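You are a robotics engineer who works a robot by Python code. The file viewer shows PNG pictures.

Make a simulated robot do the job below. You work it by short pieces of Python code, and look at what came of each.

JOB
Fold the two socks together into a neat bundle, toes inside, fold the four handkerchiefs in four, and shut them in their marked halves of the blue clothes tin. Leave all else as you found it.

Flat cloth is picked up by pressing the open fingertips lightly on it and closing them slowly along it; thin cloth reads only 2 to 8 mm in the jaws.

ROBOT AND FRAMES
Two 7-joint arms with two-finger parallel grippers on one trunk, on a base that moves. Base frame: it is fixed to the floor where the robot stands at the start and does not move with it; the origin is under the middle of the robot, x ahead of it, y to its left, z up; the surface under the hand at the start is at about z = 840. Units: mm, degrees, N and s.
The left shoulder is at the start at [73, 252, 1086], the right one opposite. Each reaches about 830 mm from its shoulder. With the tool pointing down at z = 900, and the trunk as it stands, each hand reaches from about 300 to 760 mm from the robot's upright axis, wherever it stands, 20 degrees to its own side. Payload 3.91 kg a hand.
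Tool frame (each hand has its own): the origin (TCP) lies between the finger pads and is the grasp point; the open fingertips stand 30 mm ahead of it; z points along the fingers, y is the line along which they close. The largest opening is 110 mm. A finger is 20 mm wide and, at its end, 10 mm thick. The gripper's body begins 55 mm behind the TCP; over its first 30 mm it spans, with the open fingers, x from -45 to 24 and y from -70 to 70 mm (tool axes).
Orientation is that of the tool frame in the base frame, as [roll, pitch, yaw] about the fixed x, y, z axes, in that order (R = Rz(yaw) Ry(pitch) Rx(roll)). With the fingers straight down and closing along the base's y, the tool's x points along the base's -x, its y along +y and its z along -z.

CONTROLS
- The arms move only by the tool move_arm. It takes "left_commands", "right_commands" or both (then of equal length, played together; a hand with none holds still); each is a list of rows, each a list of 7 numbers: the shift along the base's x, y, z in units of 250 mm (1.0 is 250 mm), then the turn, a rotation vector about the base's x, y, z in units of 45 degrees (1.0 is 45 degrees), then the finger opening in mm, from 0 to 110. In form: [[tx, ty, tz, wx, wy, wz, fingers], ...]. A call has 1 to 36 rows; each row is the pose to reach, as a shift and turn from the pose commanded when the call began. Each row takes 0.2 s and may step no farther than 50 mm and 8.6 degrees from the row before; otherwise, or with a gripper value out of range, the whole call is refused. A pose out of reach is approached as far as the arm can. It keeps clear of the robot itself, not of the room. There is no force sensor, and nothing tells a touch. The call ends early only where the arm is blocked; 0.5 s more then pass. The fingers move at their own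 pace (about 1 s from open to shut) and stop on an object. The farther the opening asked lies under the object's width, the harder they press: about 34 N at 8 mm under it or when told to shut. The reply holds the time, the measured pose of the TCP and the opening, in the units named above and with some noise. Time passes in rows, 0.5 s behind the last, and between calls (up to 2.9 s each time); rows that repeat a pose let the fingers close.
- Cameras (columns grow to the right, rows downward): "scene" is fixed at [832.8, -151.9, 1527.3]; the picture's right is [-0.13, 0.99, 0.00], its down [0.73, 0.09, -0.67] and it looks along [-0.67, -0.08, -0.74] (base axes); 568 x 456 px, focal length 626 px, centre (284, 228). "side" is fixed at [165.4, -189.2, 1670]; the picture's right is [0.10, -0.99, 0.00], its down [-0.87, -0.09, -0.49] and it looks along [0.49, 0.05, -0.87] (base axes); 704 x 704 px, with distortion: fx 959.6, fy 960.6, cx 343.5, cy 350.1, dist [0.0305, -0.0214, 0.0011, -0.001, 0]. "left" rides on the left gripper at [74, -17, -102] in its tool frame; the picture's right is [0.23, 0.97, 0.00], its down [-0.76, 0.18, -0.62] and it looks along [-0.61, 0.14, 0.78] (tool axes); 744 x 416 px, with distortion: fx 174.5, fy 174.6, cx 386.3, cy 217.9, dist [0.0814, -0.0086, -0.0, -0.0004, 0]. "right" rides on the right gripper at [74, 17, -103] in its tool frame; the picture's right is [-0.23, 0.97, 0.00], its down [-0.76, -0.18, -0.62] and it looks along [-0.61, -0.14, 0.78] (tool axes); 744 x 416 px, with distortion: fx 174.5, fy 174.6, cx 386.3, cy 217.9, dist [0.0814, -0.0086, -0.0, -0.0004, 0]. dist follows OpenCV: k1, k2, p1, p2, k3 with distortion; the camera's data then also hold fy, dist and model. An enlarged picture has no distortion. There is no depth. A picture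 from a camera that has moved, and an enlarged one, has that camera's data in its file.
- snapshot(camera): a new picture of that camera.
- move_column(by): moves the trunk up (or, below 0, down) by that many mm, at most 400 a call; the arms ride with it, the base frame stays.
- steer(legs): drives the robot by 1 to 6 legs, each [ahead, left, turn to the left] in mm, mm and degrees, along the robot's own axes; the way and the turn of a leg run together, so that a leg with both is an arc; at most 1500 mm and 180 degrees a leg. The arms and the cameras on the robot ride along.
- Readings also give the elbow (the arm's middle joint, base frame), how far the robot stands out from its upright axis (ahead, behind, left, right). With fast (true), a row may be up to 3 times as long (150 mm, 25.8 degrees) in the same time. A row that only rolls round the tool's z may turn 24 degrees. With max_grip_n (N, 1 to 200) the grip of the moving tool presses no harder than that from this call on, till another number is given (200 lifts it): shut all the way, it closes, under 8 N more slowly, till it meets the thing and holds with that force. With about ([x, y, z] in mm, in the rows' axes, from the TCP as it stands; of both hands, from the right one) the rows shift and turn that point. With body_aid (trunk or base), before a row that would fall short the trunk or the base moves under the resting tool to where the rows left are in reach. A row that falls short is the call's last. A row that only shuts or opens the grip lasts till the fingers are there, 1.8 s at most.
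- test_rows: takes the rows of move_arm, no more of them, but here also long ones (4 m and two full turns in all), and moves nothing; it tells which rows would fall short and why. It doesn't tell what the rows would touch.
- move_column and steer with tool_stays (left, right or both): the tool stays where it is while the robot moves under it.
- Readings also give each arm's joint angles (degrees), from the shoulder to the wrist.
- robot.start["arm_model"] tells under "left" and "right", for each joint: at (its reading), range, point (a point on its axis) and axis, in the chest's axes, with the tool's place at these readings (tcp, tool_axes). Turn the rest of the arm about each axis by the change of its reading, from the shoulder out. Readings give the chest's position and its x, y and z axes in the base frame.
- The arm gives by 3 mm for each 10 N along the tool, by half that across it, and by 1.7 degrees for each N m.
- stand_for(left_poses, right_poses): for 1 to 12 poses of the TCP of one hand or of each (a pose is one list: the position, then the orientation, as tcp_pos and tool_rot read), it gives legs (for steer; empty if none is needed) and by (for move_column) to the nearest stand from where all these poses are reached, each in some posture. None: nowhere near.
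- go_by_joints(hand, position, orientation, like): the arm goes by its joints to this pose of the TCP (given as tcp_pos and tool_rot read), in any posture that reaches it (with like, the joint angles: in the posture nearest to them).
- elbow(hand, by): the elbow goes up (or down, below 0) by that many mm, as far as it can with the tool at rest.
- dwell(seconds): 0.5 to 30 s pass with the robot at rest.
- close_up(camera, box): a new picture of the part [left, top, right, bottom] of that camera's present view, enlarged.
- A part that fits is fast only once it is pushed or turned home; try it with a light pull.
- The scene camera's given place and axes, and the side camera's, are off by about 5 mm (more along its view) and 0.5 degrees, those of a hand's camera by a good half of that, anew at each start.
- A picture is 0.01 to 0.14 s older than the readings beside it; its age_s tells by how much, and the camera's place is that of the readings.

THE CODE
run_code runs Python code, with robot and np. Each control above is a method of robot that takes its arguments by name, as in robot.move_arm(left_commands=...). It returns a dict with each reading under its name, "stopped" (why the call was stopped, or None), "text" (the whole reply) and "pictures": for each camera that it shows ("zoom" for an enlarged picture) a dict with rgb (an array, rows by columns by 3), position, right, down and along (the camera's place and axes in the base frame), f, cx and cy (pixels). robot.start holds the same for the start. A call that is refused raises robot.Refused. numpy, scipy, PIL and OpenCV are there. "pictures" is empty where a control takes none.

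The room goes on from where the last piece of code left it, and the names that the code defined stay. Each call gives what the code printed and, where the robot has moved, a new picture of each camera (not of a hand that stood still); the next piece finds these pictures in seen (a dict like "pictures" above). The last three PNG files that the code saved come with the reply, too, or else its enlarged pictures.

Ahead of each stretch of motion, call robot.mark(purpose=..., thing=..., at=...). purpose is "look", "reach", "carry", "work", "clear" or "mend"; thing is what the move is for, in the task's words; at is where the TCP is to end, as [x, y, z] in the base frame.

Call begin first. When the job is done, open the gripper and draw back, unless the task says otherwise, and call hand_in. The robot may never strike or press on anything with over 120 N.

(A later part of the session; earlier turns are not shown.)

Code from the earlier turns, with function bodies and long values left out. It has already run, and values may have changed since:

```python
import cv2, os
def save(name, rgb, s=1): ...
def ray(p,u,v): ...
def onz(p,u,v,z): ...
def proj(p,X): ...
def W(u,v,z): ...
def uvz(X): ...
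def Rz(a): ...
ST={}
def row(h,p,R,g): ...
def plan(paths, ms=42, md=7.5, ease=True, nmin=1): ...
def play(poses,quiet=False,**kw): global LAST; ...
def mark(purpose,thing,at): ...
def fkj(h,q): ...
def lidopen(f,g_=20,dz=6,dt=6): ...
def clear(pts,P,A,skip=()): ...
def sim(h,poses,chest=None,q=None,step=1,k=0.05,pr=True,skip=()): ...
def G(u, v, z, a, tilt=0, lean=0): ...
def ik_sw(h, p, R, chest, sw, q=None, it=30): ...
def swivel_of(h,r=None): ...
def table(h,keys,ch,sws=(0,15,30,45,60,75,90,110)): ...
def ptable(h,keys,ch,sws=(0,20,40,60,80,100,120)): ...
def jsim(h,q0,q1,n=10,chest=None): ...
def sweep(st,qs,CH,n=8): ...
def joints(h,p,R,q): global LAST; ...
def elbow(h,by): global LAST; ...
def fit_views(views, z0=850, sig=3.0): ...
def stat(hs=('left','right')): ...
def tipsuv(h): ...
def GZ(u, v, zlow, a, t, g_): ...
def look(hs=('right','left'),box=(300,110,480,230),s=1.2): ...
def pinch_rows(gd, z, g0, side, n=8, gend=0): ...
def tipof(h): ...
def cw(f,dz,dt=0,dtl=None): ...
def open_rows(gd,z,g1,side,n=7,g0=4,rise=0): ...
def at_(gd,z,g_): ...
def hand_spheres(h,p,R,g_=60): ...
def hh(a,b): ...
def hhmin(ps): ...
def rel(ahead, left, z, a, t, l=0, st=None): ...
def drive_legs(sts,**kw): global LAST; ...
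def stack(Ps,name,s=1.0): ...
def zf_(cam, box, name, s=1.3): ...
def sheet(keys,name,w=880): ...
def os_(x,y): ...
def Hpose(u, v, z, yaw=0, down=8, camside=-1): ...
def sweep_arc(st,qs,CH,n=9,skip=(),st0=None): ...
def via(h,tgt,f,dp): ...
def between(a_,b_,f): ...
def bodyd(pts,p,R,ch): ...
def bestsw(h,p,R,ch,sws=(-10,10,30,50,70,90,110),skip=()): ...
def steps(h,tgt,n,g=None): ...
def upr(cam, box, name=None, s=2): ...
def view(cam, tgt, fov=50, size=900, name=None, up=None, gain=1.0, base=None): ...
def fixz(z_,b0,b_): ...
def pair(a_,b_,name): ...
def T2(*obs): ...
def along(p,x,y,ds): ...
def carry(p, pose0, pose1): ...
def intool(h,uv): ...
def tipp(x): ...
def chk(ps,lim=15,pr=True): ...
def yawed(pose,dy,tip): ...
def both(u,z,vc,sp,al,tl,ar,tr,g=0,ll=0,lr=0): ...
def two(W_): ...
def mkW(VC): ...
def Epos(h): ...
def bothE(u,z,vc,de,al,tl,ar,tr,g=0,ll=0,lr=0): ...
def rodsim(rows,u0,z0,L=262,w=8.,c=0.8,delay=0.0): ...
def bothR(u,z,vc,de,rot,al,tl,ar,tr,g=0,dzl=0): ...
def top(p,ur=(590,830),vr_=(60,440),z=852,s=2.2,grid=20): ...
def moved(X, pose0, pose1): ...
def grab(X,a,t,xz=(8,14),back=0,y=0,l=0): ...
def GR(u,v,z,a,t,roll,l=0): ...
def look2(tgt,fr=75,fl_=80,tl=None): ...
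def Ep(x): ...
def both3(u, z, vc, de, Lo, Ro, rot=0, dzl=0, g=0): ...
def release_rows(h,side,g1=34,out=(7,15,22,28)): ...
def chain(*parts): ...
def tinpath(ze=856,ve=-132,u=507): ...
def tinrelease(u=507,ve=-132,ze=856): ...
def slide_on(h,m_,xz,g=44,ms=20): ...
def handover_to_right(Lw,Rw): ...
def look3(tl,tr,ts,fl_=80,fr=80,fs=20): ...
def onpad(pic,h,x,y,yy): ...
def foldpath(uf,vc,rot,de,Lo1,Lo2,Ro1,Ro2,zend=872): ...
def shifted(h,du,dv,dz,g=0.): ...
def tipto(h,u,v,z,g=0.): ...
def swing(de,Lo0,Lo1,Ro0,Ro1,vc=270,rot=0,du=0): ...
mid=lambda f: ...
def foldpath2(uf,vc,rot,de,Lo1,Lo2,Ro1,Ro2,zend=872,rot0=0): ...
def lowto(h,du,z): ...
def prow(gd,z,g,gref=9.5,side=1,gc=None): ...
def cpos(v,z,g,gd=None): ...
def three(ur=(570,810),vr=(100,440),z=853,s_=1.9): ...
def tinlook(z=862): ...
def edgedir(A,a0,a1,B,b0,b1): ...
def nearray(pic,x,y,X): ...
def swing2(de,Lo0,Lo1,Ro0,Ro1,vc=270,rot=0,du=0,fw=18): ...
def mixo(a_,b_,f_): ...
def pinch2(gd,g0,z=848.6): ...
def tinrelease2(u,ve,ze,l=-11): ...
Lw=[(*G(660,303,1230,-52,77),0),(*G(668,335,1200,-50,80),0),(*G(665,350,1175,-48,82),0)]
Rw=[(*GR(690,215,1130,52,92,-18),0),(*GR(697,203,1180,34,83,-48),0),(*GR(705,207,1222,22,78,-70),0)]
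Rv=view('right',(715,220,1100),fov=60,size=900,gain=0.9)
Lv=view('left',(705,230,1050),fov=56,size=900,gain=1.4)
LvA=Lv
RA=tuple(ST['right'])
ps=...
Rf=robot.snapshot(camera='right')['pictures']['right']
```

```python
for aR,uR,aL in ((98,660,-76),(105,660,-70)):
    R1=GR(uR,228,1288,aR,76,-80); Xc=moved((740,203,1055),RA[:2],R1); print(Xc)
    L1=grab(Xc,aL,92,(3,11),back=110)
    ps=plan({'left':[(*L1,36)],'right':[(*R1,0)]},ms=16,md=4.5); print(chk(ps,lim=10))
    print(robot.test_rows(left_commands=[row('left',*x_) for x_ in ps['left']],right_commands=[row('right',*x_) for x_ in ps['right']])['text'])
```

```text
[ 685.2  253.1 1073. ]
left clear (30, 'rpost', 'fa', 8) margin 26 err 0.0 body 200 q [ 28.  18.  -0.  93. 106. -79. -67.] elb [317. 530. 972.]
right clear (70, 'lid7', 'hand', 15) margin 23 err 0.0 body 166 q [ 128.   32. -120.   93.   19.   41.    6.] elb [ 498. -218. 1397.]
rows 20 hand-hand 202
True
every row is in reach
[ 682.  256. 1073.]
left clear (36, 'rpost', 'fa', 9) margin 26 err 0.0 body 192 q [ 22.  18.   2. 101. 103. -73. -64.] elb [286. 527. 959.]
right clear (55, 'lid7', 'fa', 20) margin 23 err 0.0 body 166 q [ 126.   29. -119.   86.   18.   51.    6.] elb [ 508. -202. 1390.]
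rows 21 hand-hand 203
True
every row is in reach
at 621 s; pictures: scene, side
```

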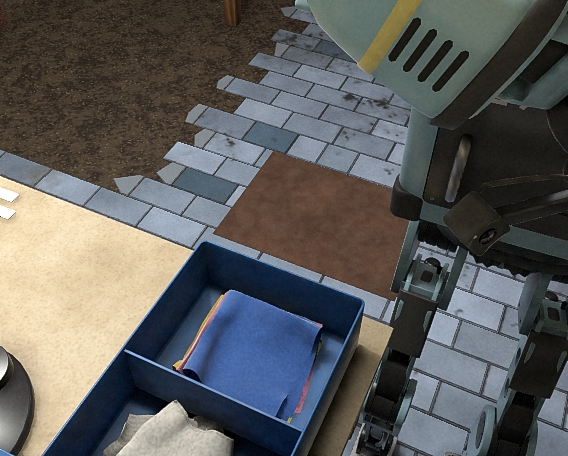

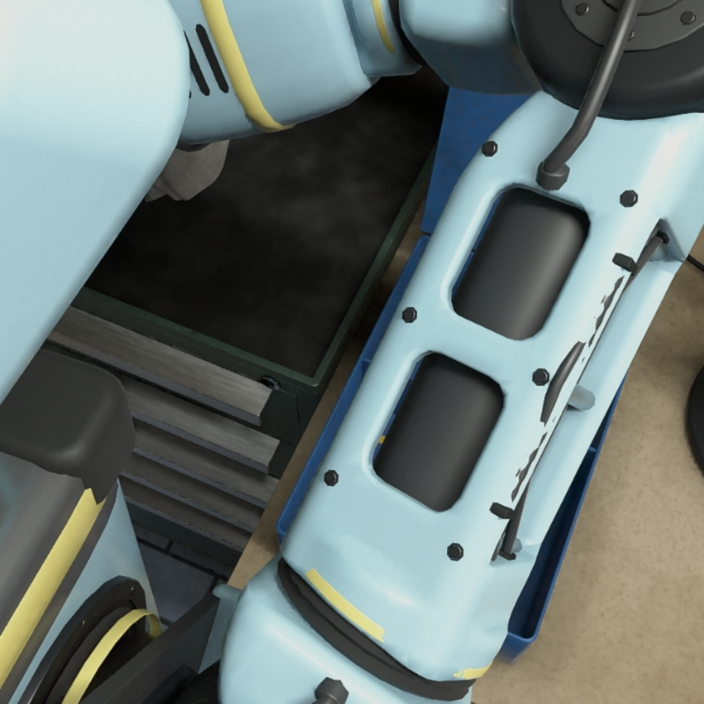

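```python
R1=GR(655,228,1288,105,76,-80); Xc=moved((740,203,1055),RA[:2],R1); L1=grab(Xc,-74,92,(3,11),back=115)
ps=plan({'left':[(*L1,36)],'right':[(*R1,0)]},ms=16,md=4.5)
if chk(ps,lim=10):
    mark('reach','white handkerchief: its side corner',L1[0])
    r=play(ps,quiet=True); stat()
    Lv=view('left',tuple(Xc+[-10,0,0]),fov=48,size=900,gain=1.5); Rv=view('right',tuple(Xc),fov=50,size=900,gain=1.0); pair(Lv,Rv,'p.png')
    Sv=view('side',tuple(Xc+[-20,-30,0]),fov=16,size=800,gain=1.3,name='s.png')
```

```text
left clear (28, 'rpost', 'fa', 11) margin 26 err 0.0 body 200 q [ 24.  19.   1.  97. 106. -78. -66.] elb [299. 533. 966.]
right clear (58, 'lid7', 'fa', 20) margin 23 err 0.0 body 166 q [ 126.   29. -119.   87.   18.   51.    6.] elb [ 507. -205. 1391.]
rows 21 hand-hand 204
left tip [ 652.3  348.9 1072. ] tip-cmd [ 1.8  0.6 -0.7] (30, 'rpost', 'fa') sw 19 g 35.9
right tip [ 655.   227.5 1287.5] tip-cmd [ 0.  -0.5 -0.5] (57, 'lid7', 'fa') sw 117 g 1.5
at 627 s; pictures: scene, right, left, side, p.png, s.png
```

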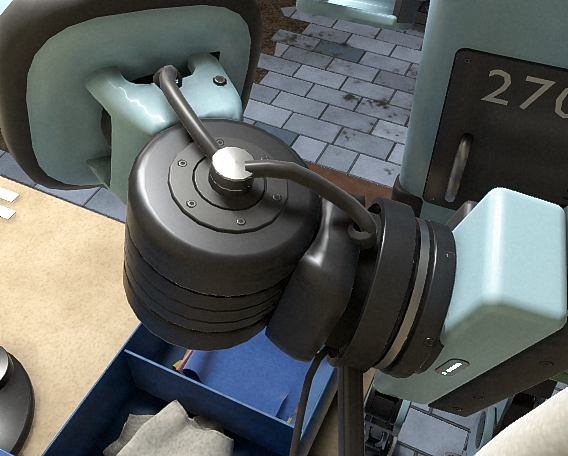

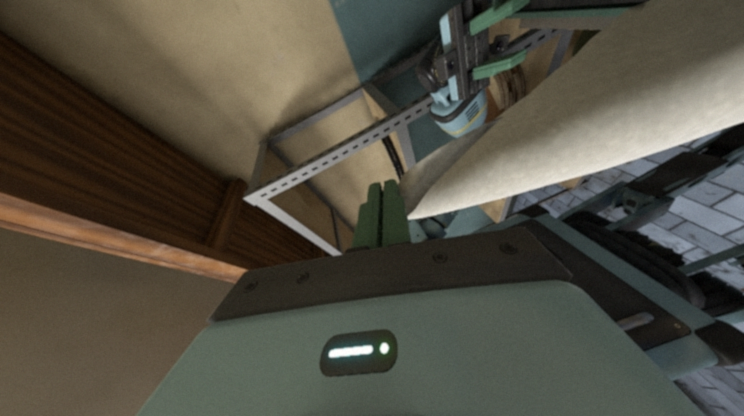

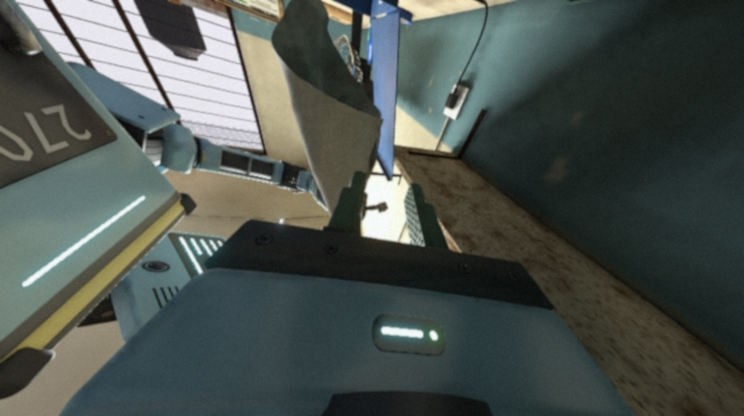

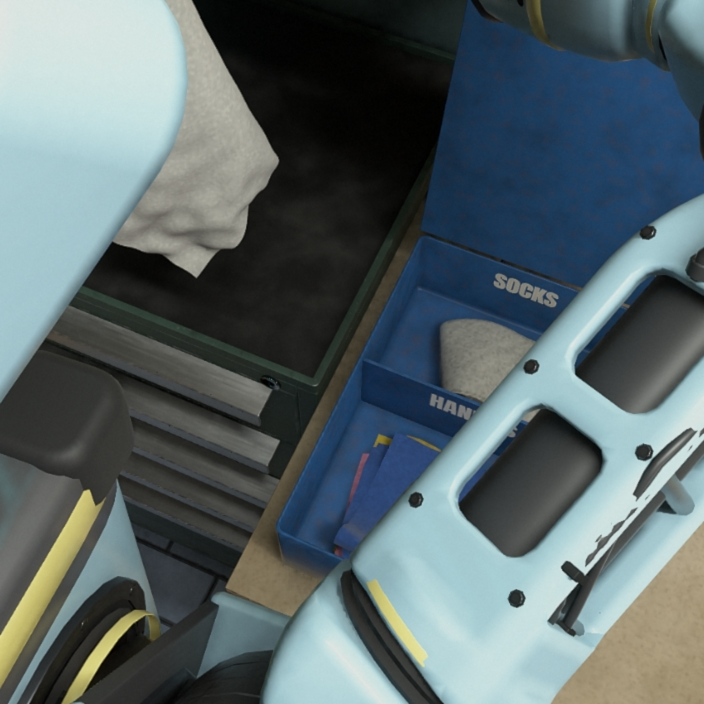

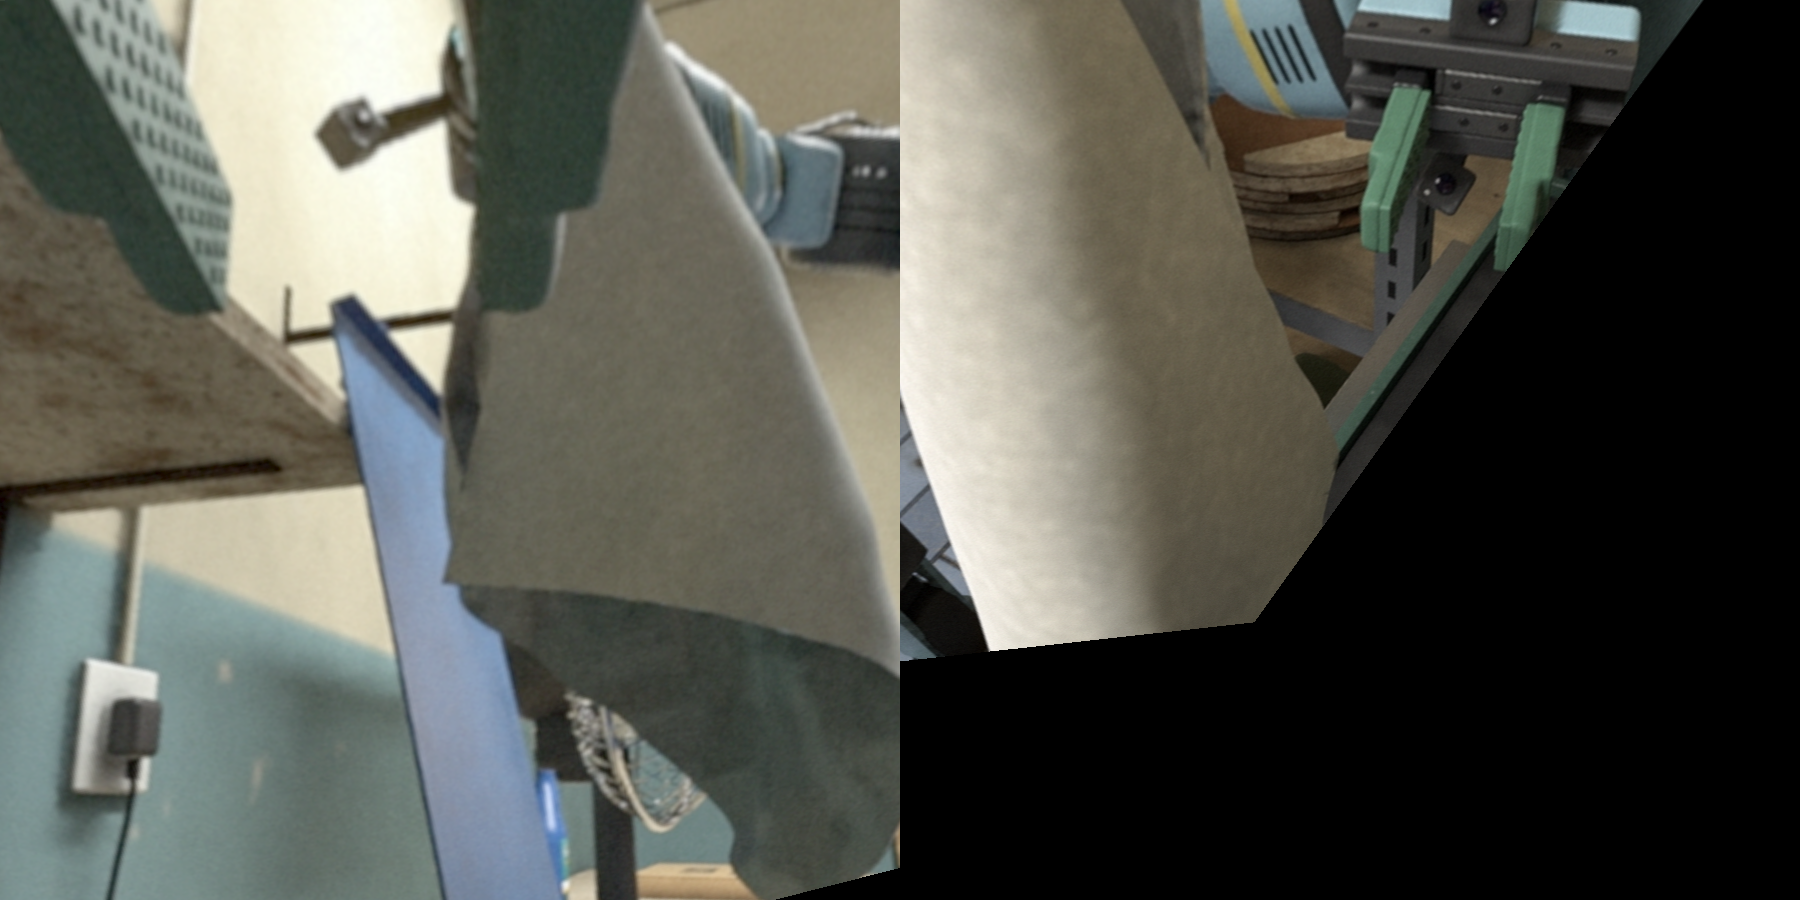

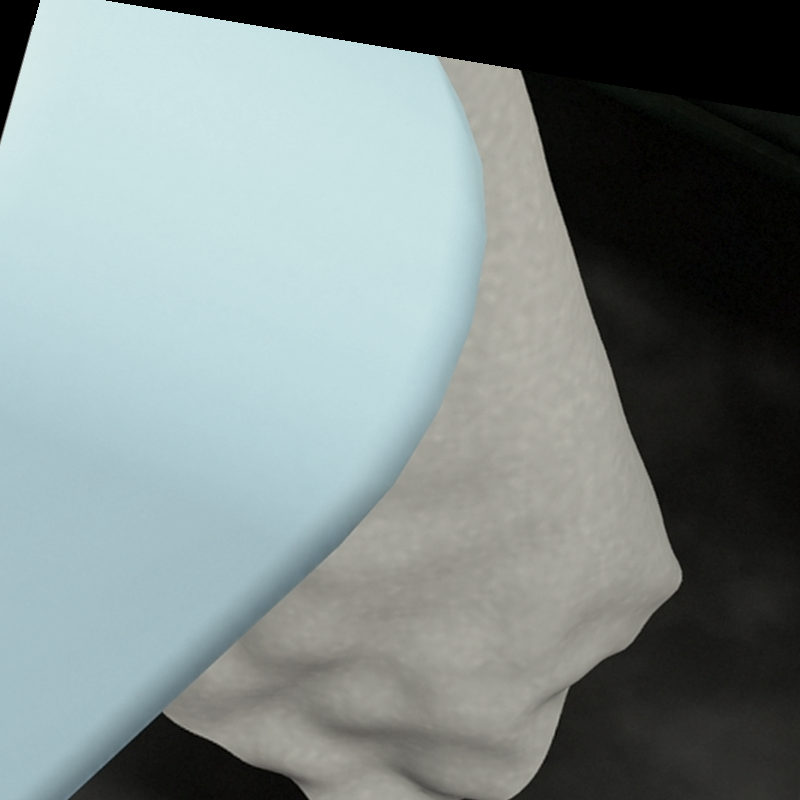

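```python
C,e=T2((Lv,445,581),(Rv,438,442)); print(C,e,intool('left',C))
Lz=view('left',tuple(C+[0,0,18]),fov=22,size=900,gain=2.0); Rz_=view('right',tuple(C+[0,0,18]),fov=24,size=900,gain=1.2); pair(Lz,Rz_,'p.png')
```

```text
[ 659.2  281.3 1035.9] [0.7, 0.7] [ 39.1 -10.1  95.5]
at 628 s; pictures: p.png
```

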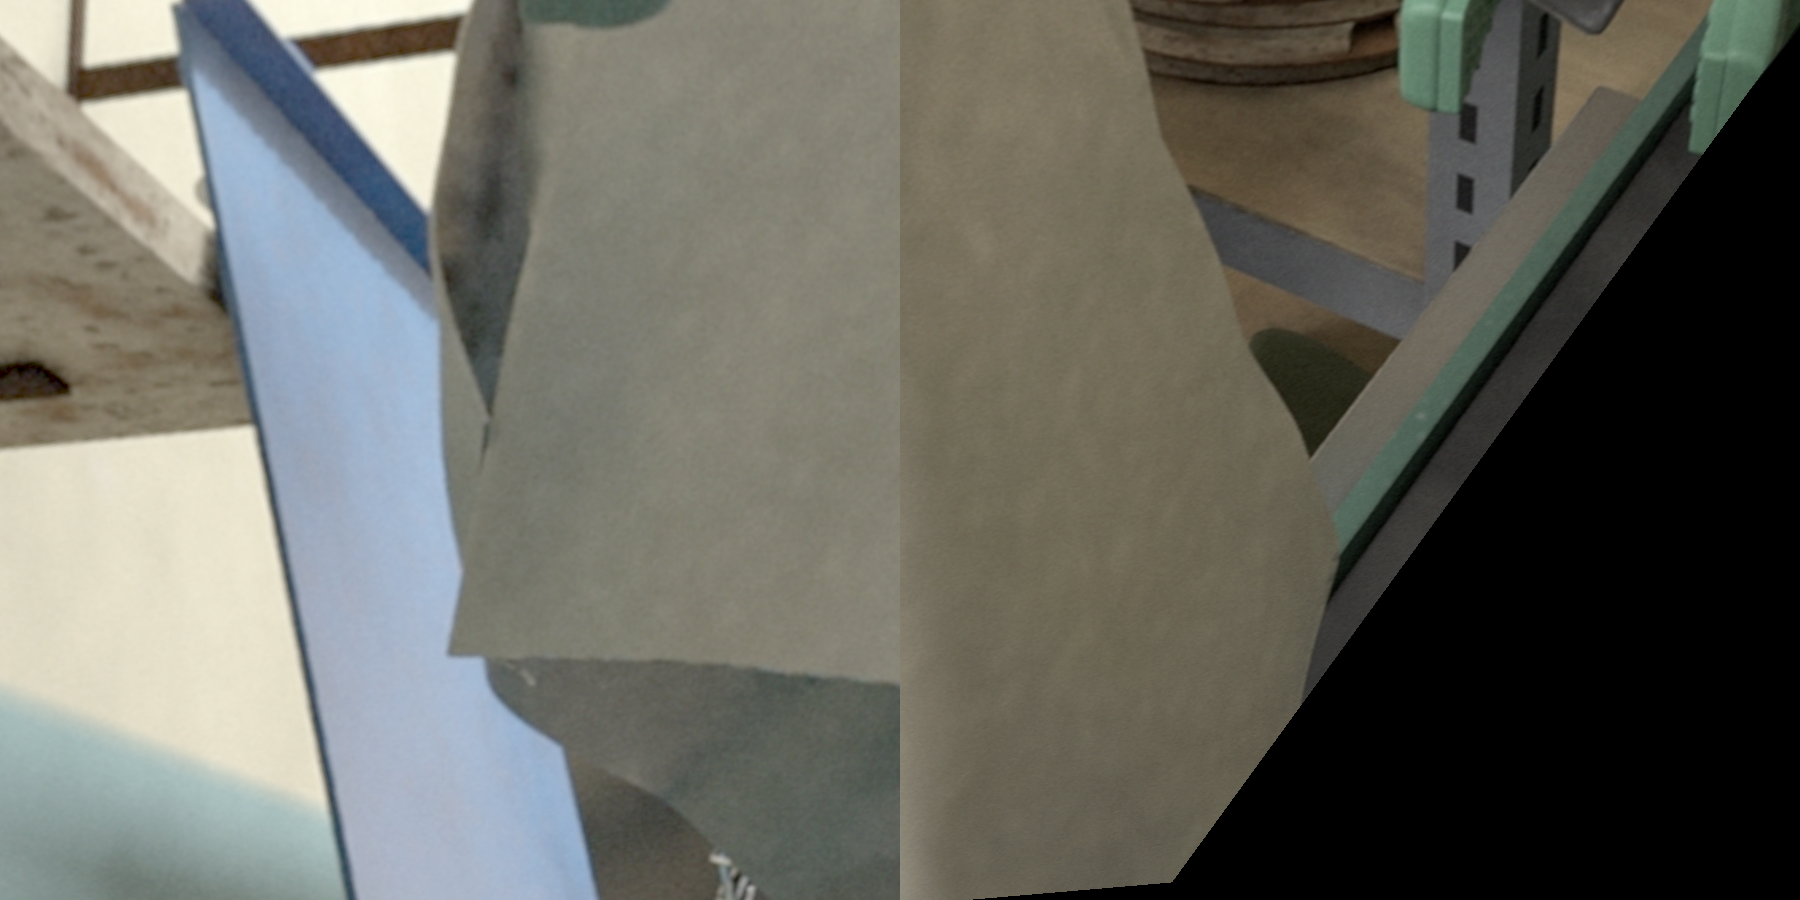

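```python
Rb=view('right',(660,255,1110),fov=44,size=1000,gain=1.2); Lb=view('left',(655,260,1095),fov=34,size=1000,gain=1.9)
Rb0=Rb['rgb'].copy(); im=Rb['rgb'].copy(); imL=Lb['rgb'].copy()
pts={'a':(Lz,465,10),'b':(Lz,445,130),'c':(Lz,433,230),'d':(Lz,460,335),'e':(Lz,492,415),'f':(Lz,535,685),'g':(Lz,450,655),'h':(Lz,535,210),'i':(Lz,535,60)}
for k_,(p_,x_,y_) in pts.items():
    o_,d_=ray(p_,x_,y_); d_=d_/np.linalg.norm(d_); ts=np.arange(170,320,10); Xs=o_+ts[:,None]*d_; uv=proj(Rb,Xs)
    col=(255,0,0) if k_ in 'abcdef' else (0,255,0)
    for t_,q_ in zip(ts,uv):
        cv2.circle(im,(int(q_[0]),int(q_[1])),2,col,-1)
        if t_%50==0: cv2.putText(im,f'{k_}{t_}',(int(q_[0])+4,int(q_[1])),0,0.45,col,1)
    q_=proj(Lb,Xs[5:6])[0]; cv2.circle(imL,(int(q_[0]),int(q_[1])),3,col,-1); cv2.putText(imL,k_,(int(q_[0])+5,int(q_[1])),0,0.6,col,2)
save('p.png',np.hstack([imL,im]))
```

```text
at 628 s; pictures: p.png
```

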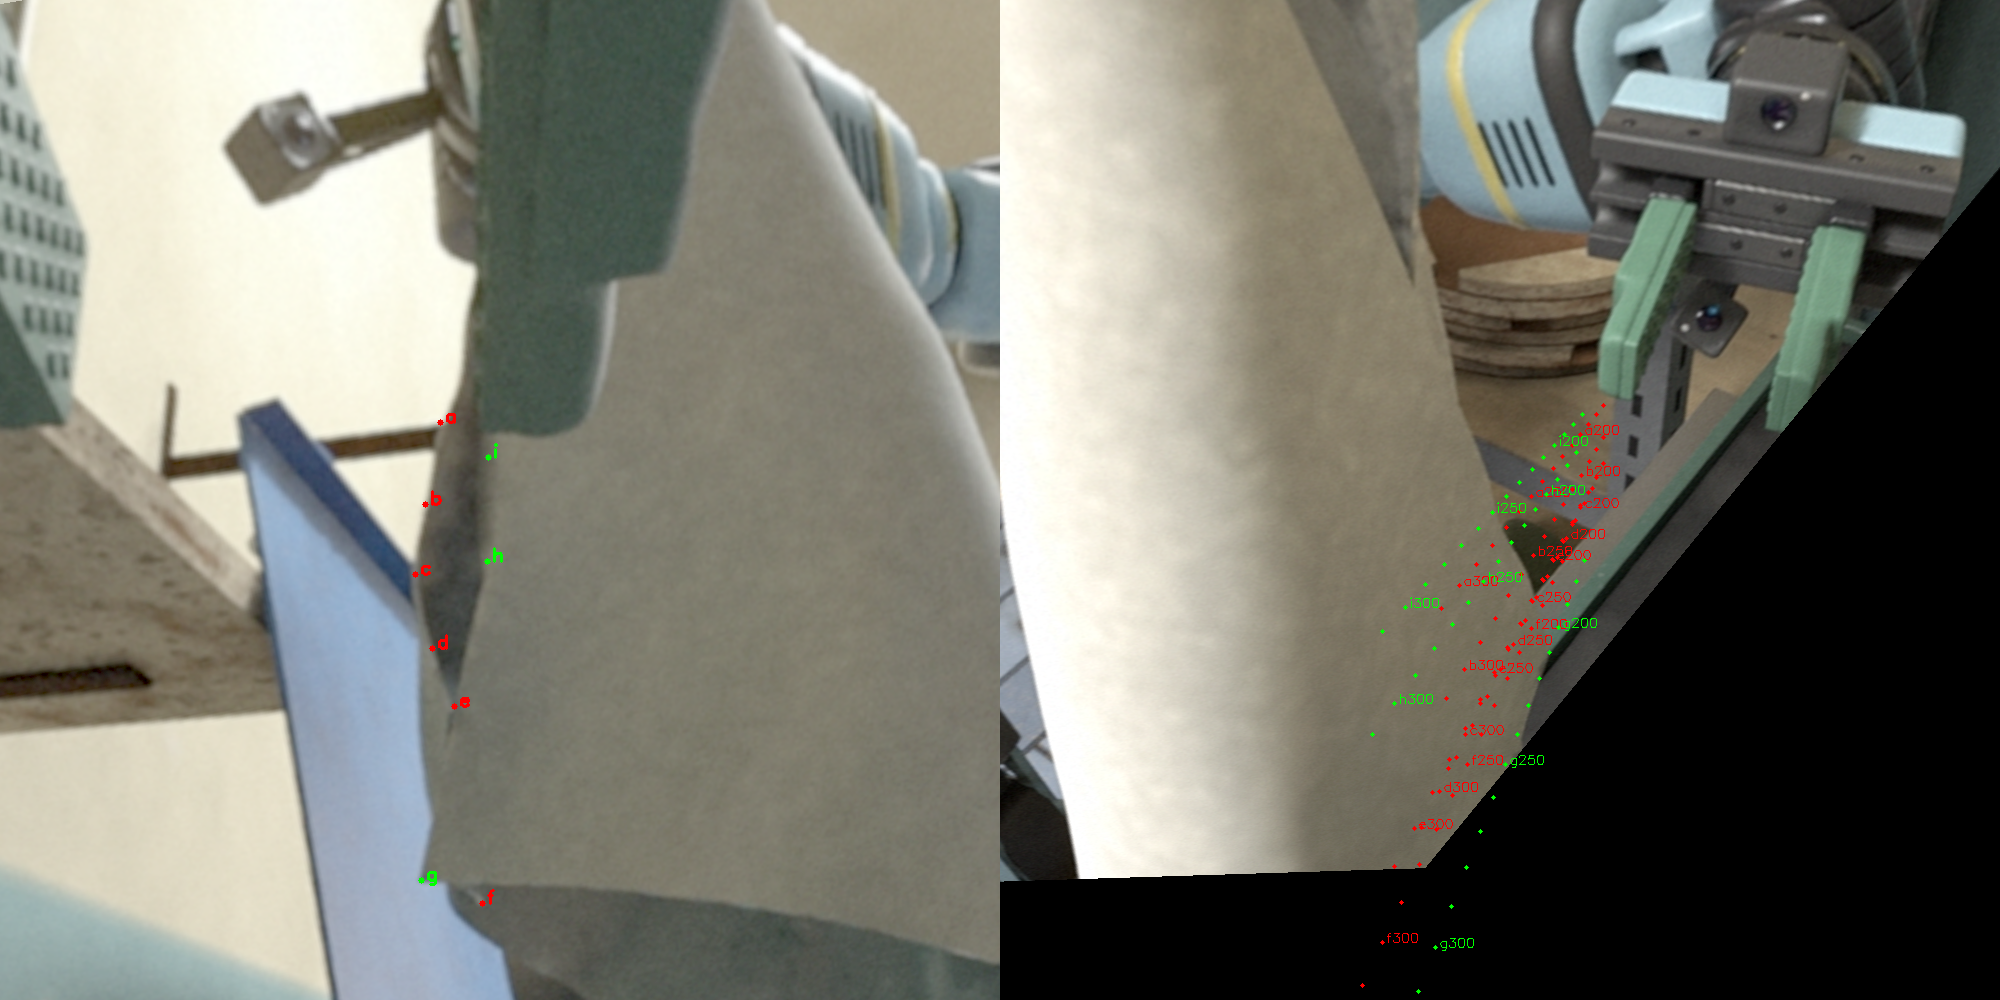

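```python
def atr(p_,x_,y_,t_):
    o_,d_=ray(p_,x_,y_); return uvz(o_+d_/np.linalg.norm(d_)*t_)
for k_,t_ in (('a',262),('b',257),('c',248),('d',240),('e',235),('g',205),('g',230),('h',225),('h',243),('i',245),('f',240),('f',280)):
    X_=atr(*pts[k_],t_); print(k_,t_,X_.round(),intool('left',X_),round(np.linalg.norm(W(*X_)-Ep(ST['right']))))
print(uvz(Ep(ST['right'])).round(), uvz(Lz['position']).round())
# the earlier face-on left view, carried along
A_=carry(LvA,RA[:2],ST['right'][:2])
for px in ((695,535),(222,620)):
    print(px,[atr(A_,*px,t_).round() for t_ in (280,310,340)])
print(T2((A_,222,620),(Lv,899,690)), T2((A_,695,535),(Sv,682,575)))
```

```text
a 262 [ 667.  250. 1115.] [-38.4 -10.8 130.5] 184
b 257 [ 670.  250. 1101.] [-24.4  -8.6 131.2] 198
c 248 [ 670.  254. 1087.] [-11.1  -7.5 126.7] 212
d 240 [ 666.  256. 1074.] [  1.9 -10.4 122.8] 225
e 235 [ 662.  257. 1065.] [ 11.2 -13.7 120.4] 234
g 205 [ 659.  281. 1035.] [ 39.8 -10.2  96. ] 268
g 230 [ 667.  257. 1040.] [ 35.7  -9.4 120.6] 258
h 225 [ 654.  272. 1080.] [ -5.  -18.2 104.6] 222
h 243 [ 658.  256. 1087.] [-11.3 -18.3 121.5] 211
i 245 [ 657.  260. 1102.] [-26.4 -18.4 117.4] 198
f 240 [ 662.  245. 1039.] [ 37.1 -17.8 131.1] 257
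f 280 [ 672.  207. 1047.] [ 31.  -18.1 170.6] 248
[ 649.  211. 1294.] [598. 472. 994.]
(695, 535) [array([ 665.,  138., 1036.]), array([ 694.,  147., 1037.]), array([ 723.,  156., 1038.])]
(222, 620) [array([ 584.,  263., 1010.]), array([ 604.,  285., 1008.]), array([ 623.,  307., 1006.])]
(array([ 575.9,  253.9, 1012.6]), [1.9, 1.9]) (array([ 680.3,  141.3, 1036.6]), [1.2, 1.2])
at 628 s; pictures: none, as the robot has not moved
```

```python
RB=tuple(ST['right']); LzB=Lz
Pc=W(666,255,1087); Rq=Rz(12); R2=(Pc+Rq.apply(ST['right'][0]-Pc),Rq*ST['right'][1],0)
p_,R_,_=ST['left']; L2=(p_+R_.apply([-11,4,72]),R_,34.)
ps=plan({'left':[L2],'right':[R2]},ms=13,md=2.2)
if chk(ps,lim=10):
    r=play(ps,quiet=True); stat()
    Lz=view('left',(664,256,1075),fov=34,size=1000,gain=1.9); Rb=view('right',(662,258,1090),fov=36,size=1000,gain=1.2); pair(Lz,Rb,'p.png')
```

```text
left clear (35, 'rpost', 'fa', 0) margin 36 err 0.0 body 175 q [ 29.  13.  -6.  97.  99. -72. -63.] elb [326. 501. 967.]
right clear (37, 'lid7', 'fa', 6) margin 28 err 0.0 body 253 q [ 121.   22. -118.   72.   15.   69.    5.] elb [ 527. -165. 1376.]
rows 7 hand-hand 163
left tip [ 675.5  281.6 1086.1] tip-cmd [ 1.4  1.  -0. ] (83, 'rpost', 'fa') sw 15 g 33.8
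right tip [ 660.5  226.8 1287.3] tip-cmd [-0.3  0.5 -0.7] (37, 'lid7', 'fa') sw 117 g 1.5
at 630 s; pictures: scene, right, left, side, p.png
```

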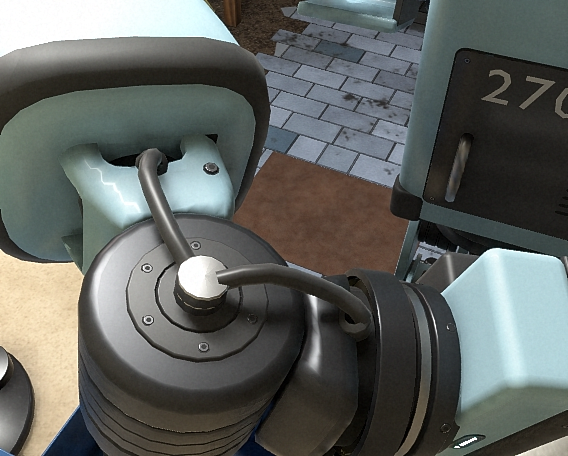

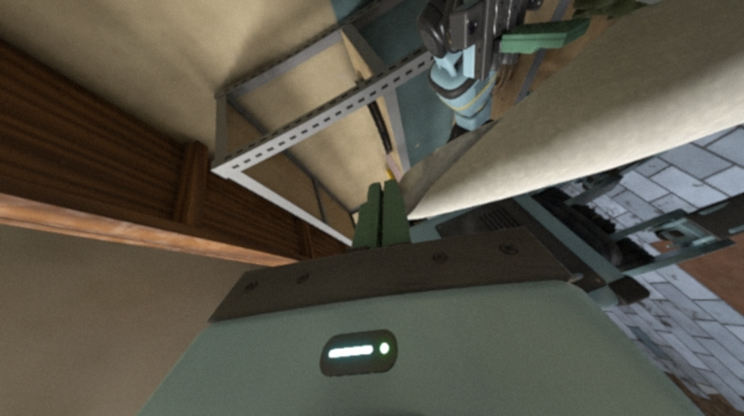

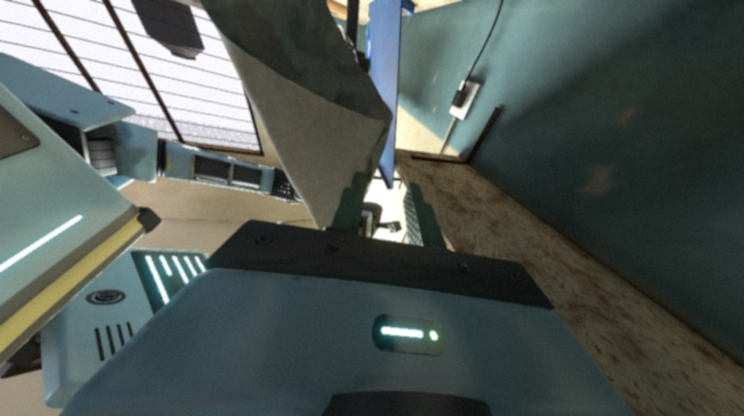

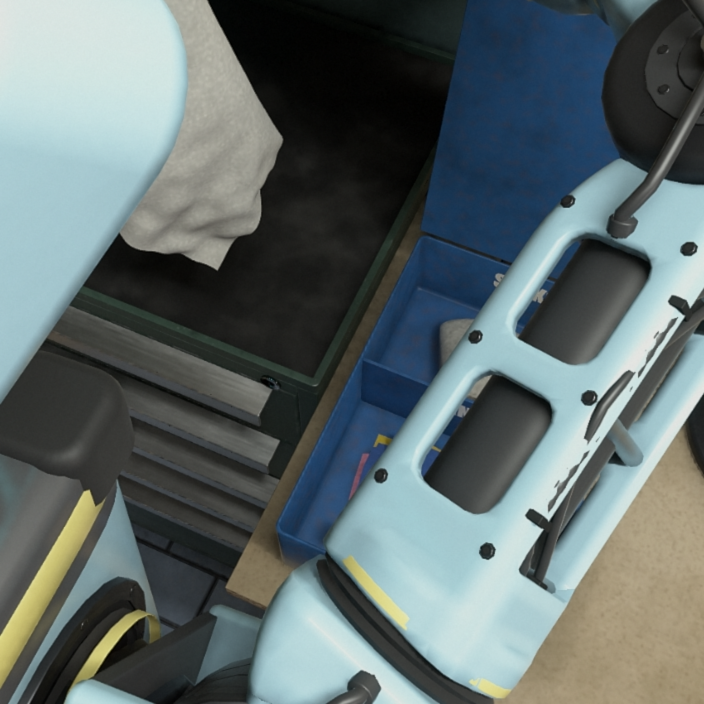

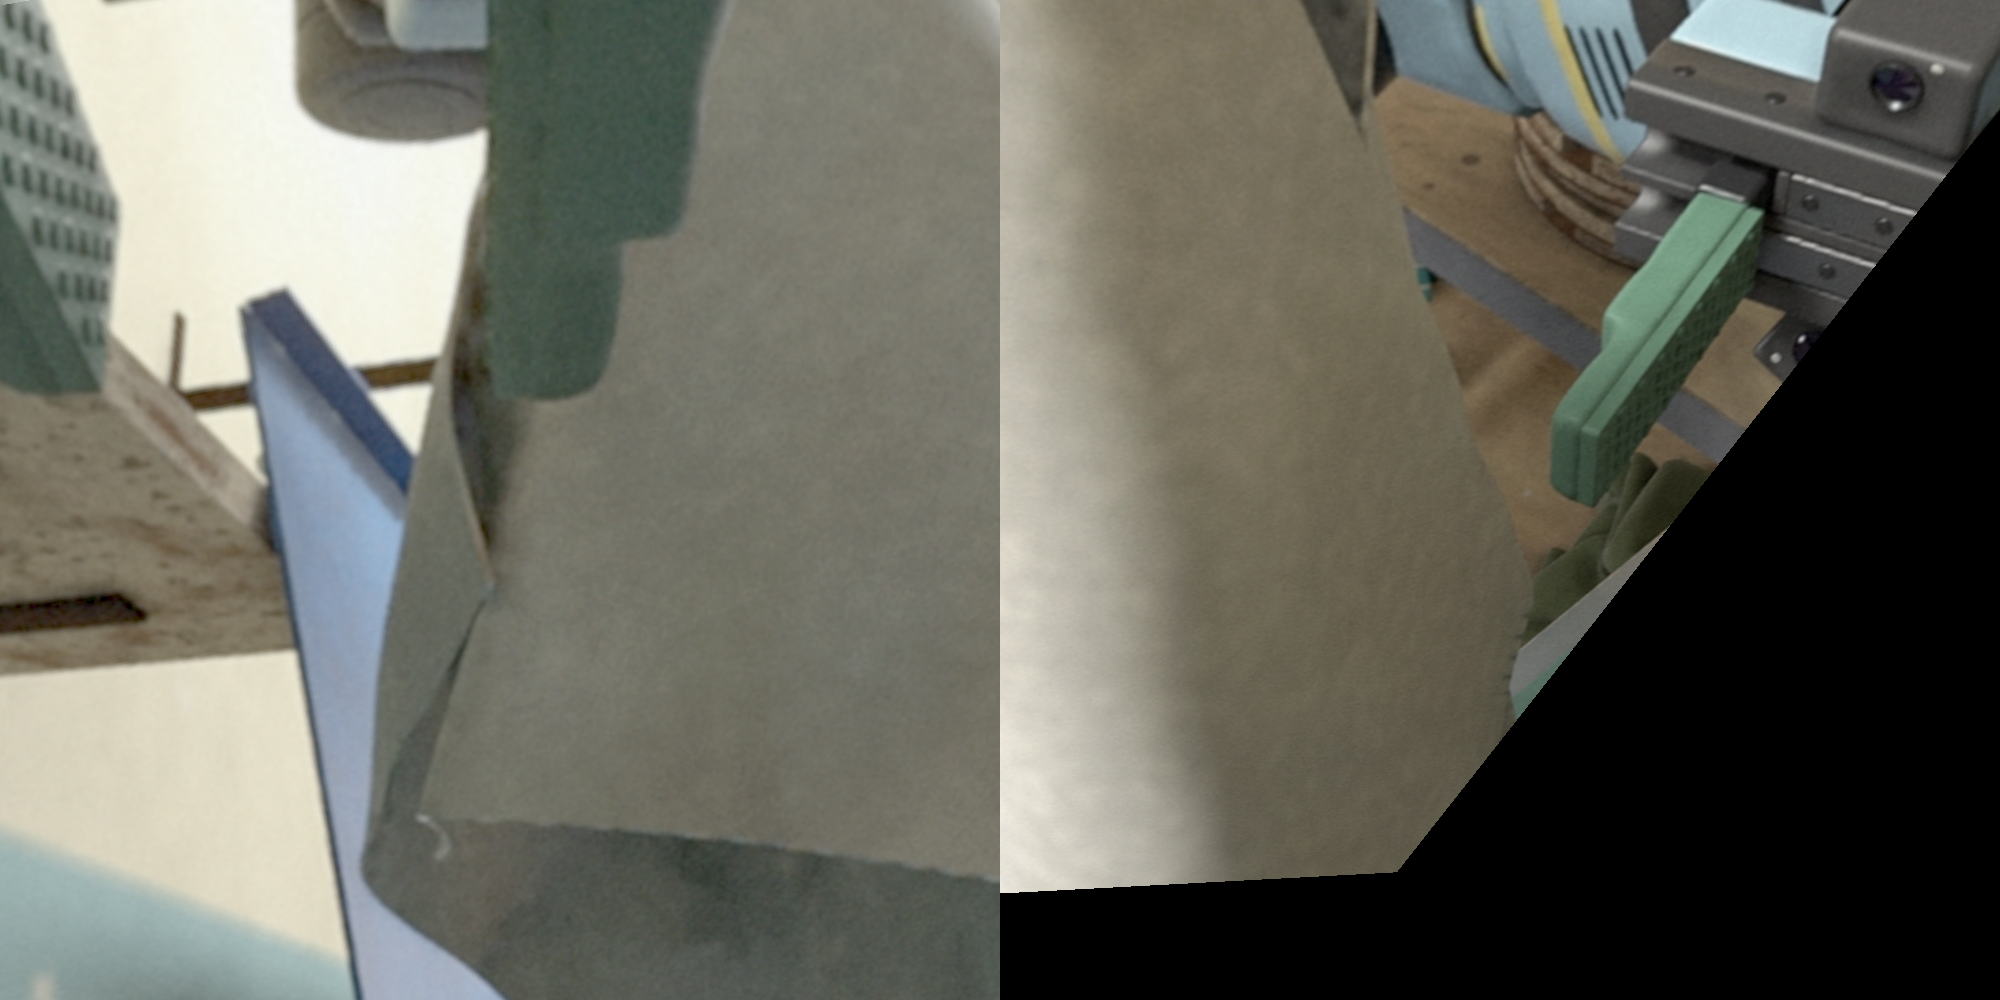

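```python
B_=carry(LzB,RB[:2],ST['right'][:2])
C,e=T2((B_,492,415),(Lz,493,590)); print('e2 corner',C,e,intool('left',C))
C2,e=T2((Lz,493,590),(Rb,535,588)); print('e2 with right cam',C2,e,intool('left',C2))
C3,e=T2((B_,492,415),(Lz,493,590),(Rb,535,588)); print('all',C3,e,intool('left',C3))
g_,e=T2((B_,450,655),(Lz,420,818)); print('e1 corner',g_,e,intool('left',g_))
print(round(np.linalg.norm(W(*C3)-Ep(ST['right']))),round(np.linalg.norm(W(*g_)-Ep(ST['right']))))
Lq=view('left',tuple(C3+[0,0,6]),fov=14,size=900,gain=2.2); Rq_=view('right',tuple(C3),fov=14,size=900,gain=1.4); pair(Lq,Rq_,'p.png')
```

```text
e2 corner [ 667.2  247.1 1068.3] [0.3, 0.3] [ 18.9 -15.9  59.7]
e2 with right cam [ 663.2  265.  1061.2] [1.2, 1.2] [ 25.4 -14.8  41.1]
all [ 662.1  263.4 1062.2] [3.4, 0.5, 3.0] [ 24.4 -16.3  42.4]
e1 corner [ 678.5  236.4 1046.1] [1.0, 1.0] [41.6 -8.  72.3]
238 250
at 630 s; pictures: p.png
```

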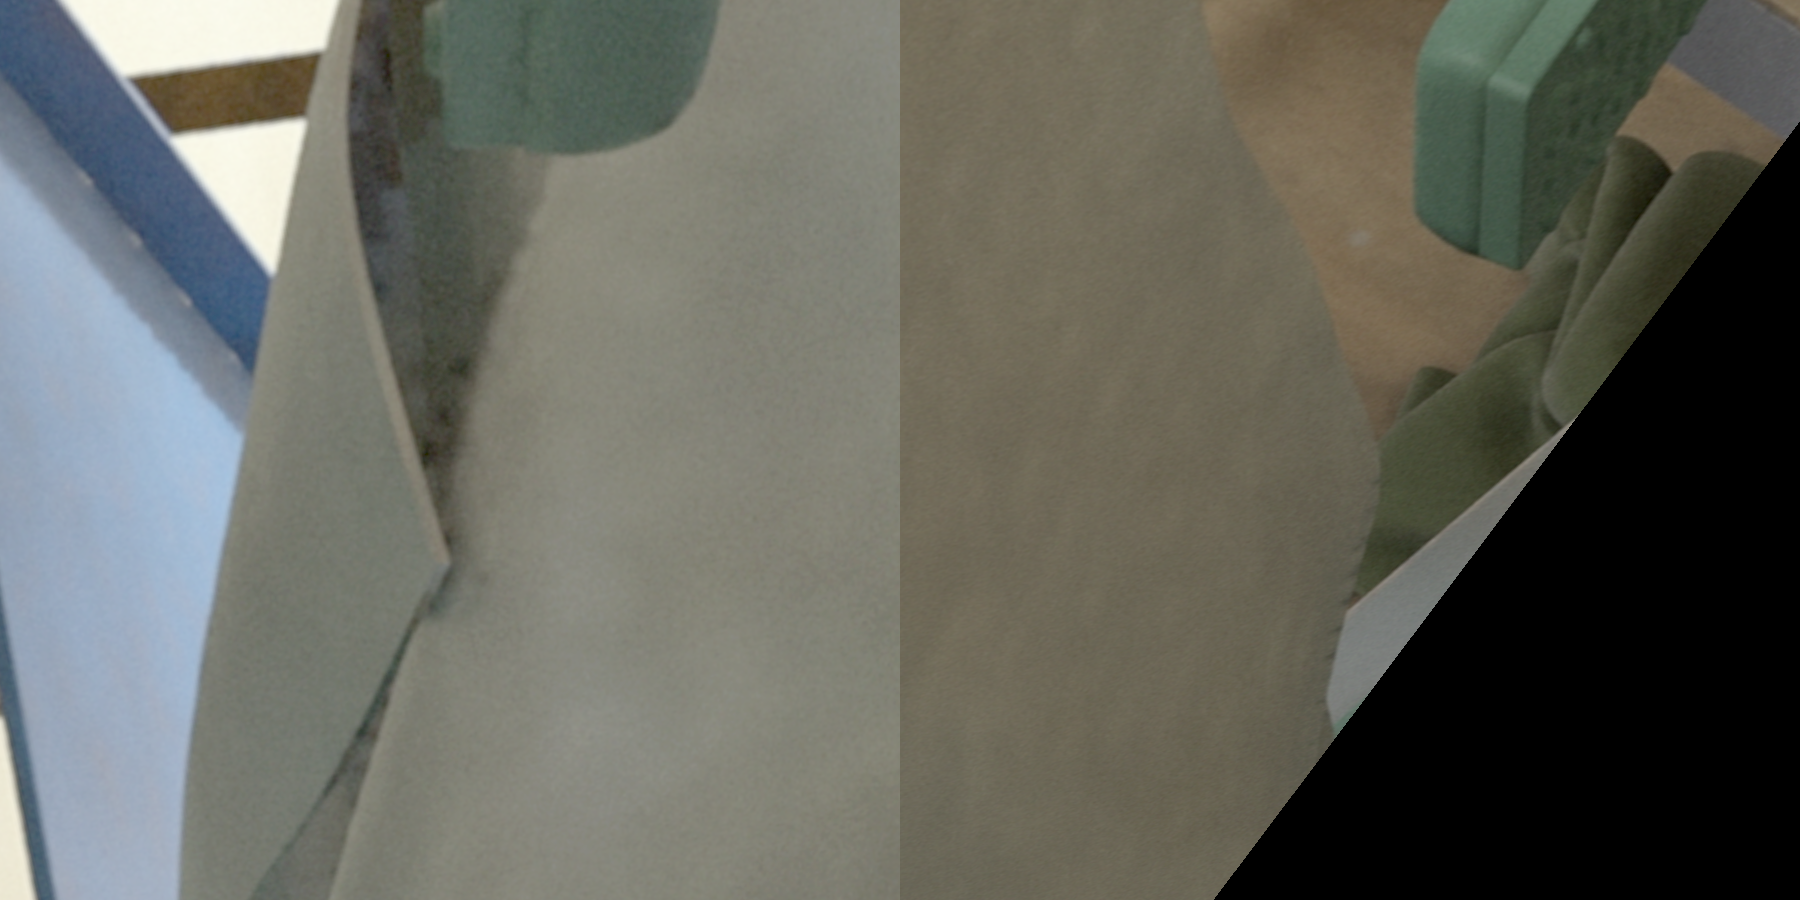

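```python
import inspect
stat()
La,Ra,Sa=look3((665,255,1065),(665,255,1065),(665,255,1100),fl_=70,fr=35,fs=25)
for nm,x in [('fin in',[0,-17,30]),('fin in2',[10,-17,30]),('fin in3',[-10,-17,30]),('fin out',[0,17,30])]:
    X=ST['left'][0]+ST['left'][1].apply(x); print(nm,proj(La,X[None])[0].round(0),proj(Ra,X[None])[0].round(0))
```

```text
left tip [ 675.5  281.6 1086.1] tip-cmd [ 1.4  1.  -0. ] (83, 'rpost', 'fa') sw 15 g 33.8
right tip [ 660.5  226.8 1287.3] tip-cmd [-0.3  0.5 -0.7] (37, 'lid7', 'fa') sw 117 g 1.5
fin in [454. 333.] [302. 503.]
fin in2 [454. 372.] [331. 483.]
fin in3 [454. 296.] [271. 525.]
fin out [311. 334.] [252. 336.]
at 630 s; pictures: p.png, s.png
```

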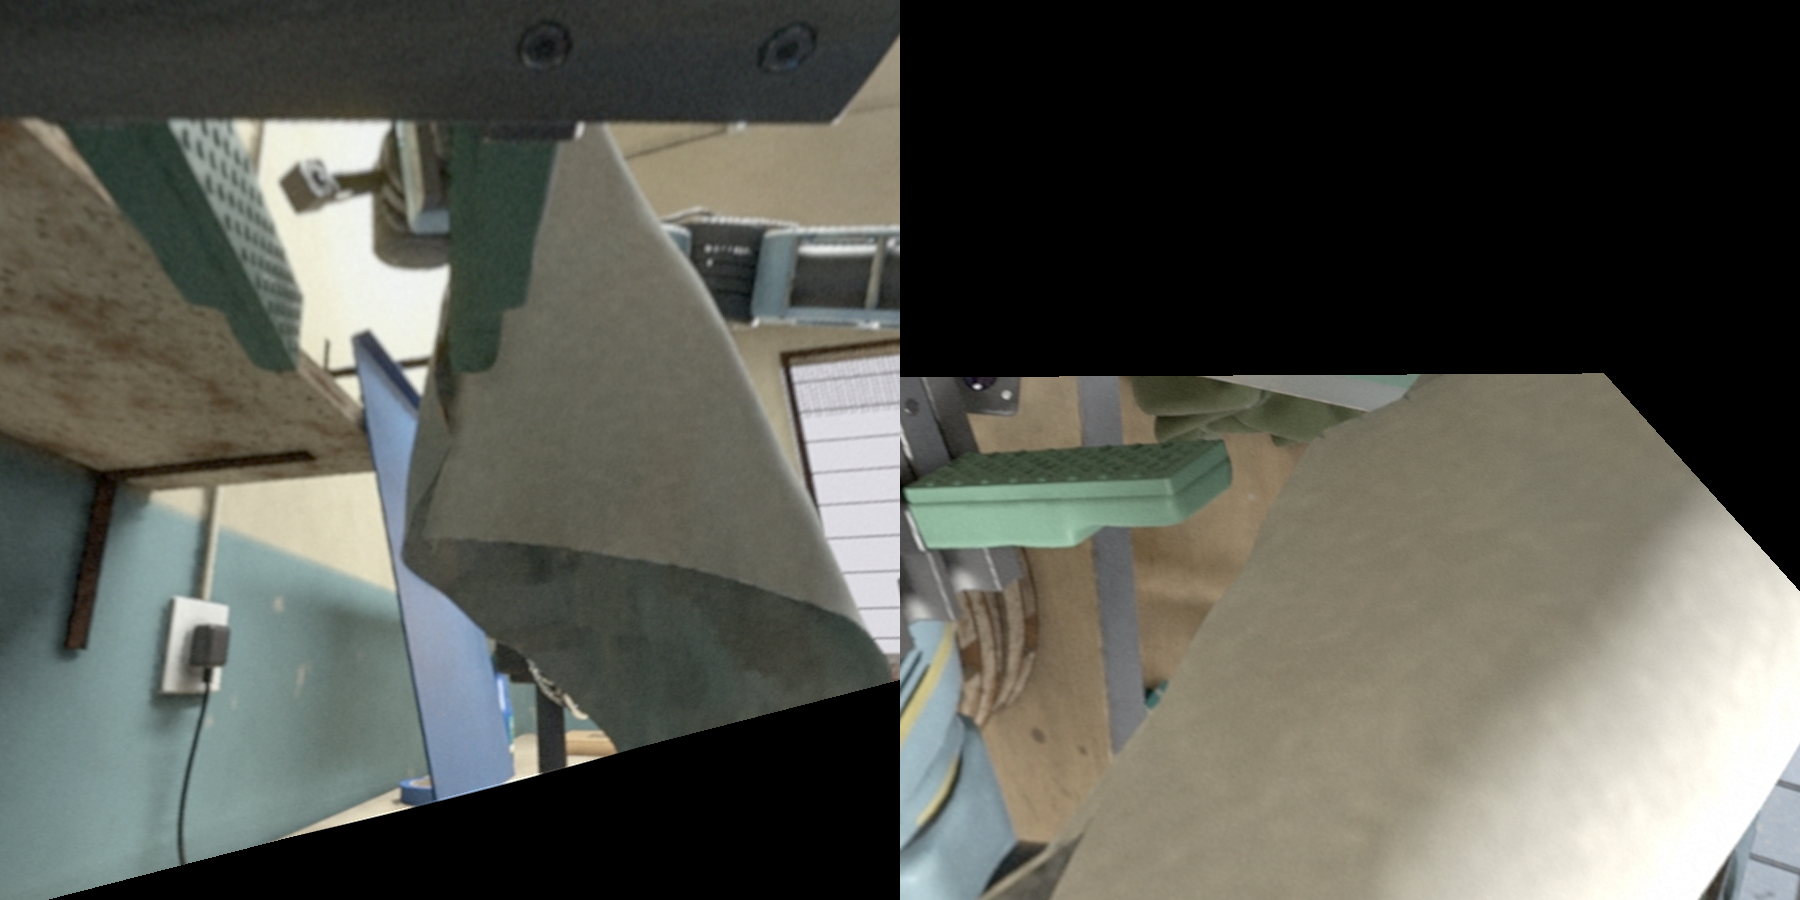

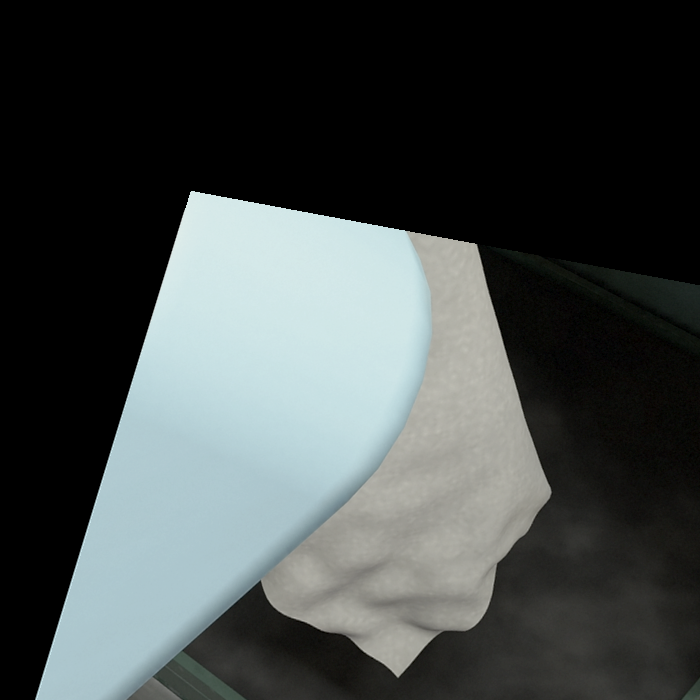

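```python
tg=uvz(ST['left'][0]+ST['left'][1].apply([20,-16,50]))
Lb=view('left',tg,fov=30,size=900,gain=2.0); 
im=Lb['rgb'].astype(float); im=np.clip((im-70)*2.2,0,255).astype(np.uint8)
save('a.png',np.hstack([Lb['rgb'],im]))
for x in [[0,-17,30],[10,-17,30],[10,-27,30],[19,-16,60],[25,-15,41],[41.6,-8,72]]:
    X=ST['left'][0]+ST['left'][1].apply(x); print(x,proj(Lb,X[None])[0].round(0))
```

```text
[0, -17, 30] [460. 170.]
[10, -17, 30] [460. 270.]
[10, -27, 30] [572. 270.]
[19, -16, 60] [450. 472.]
[25, -15, 41] [438. 469.]
[41.6, -8, 72] [375. 709.]
at 630 s; pictures: a.png
```

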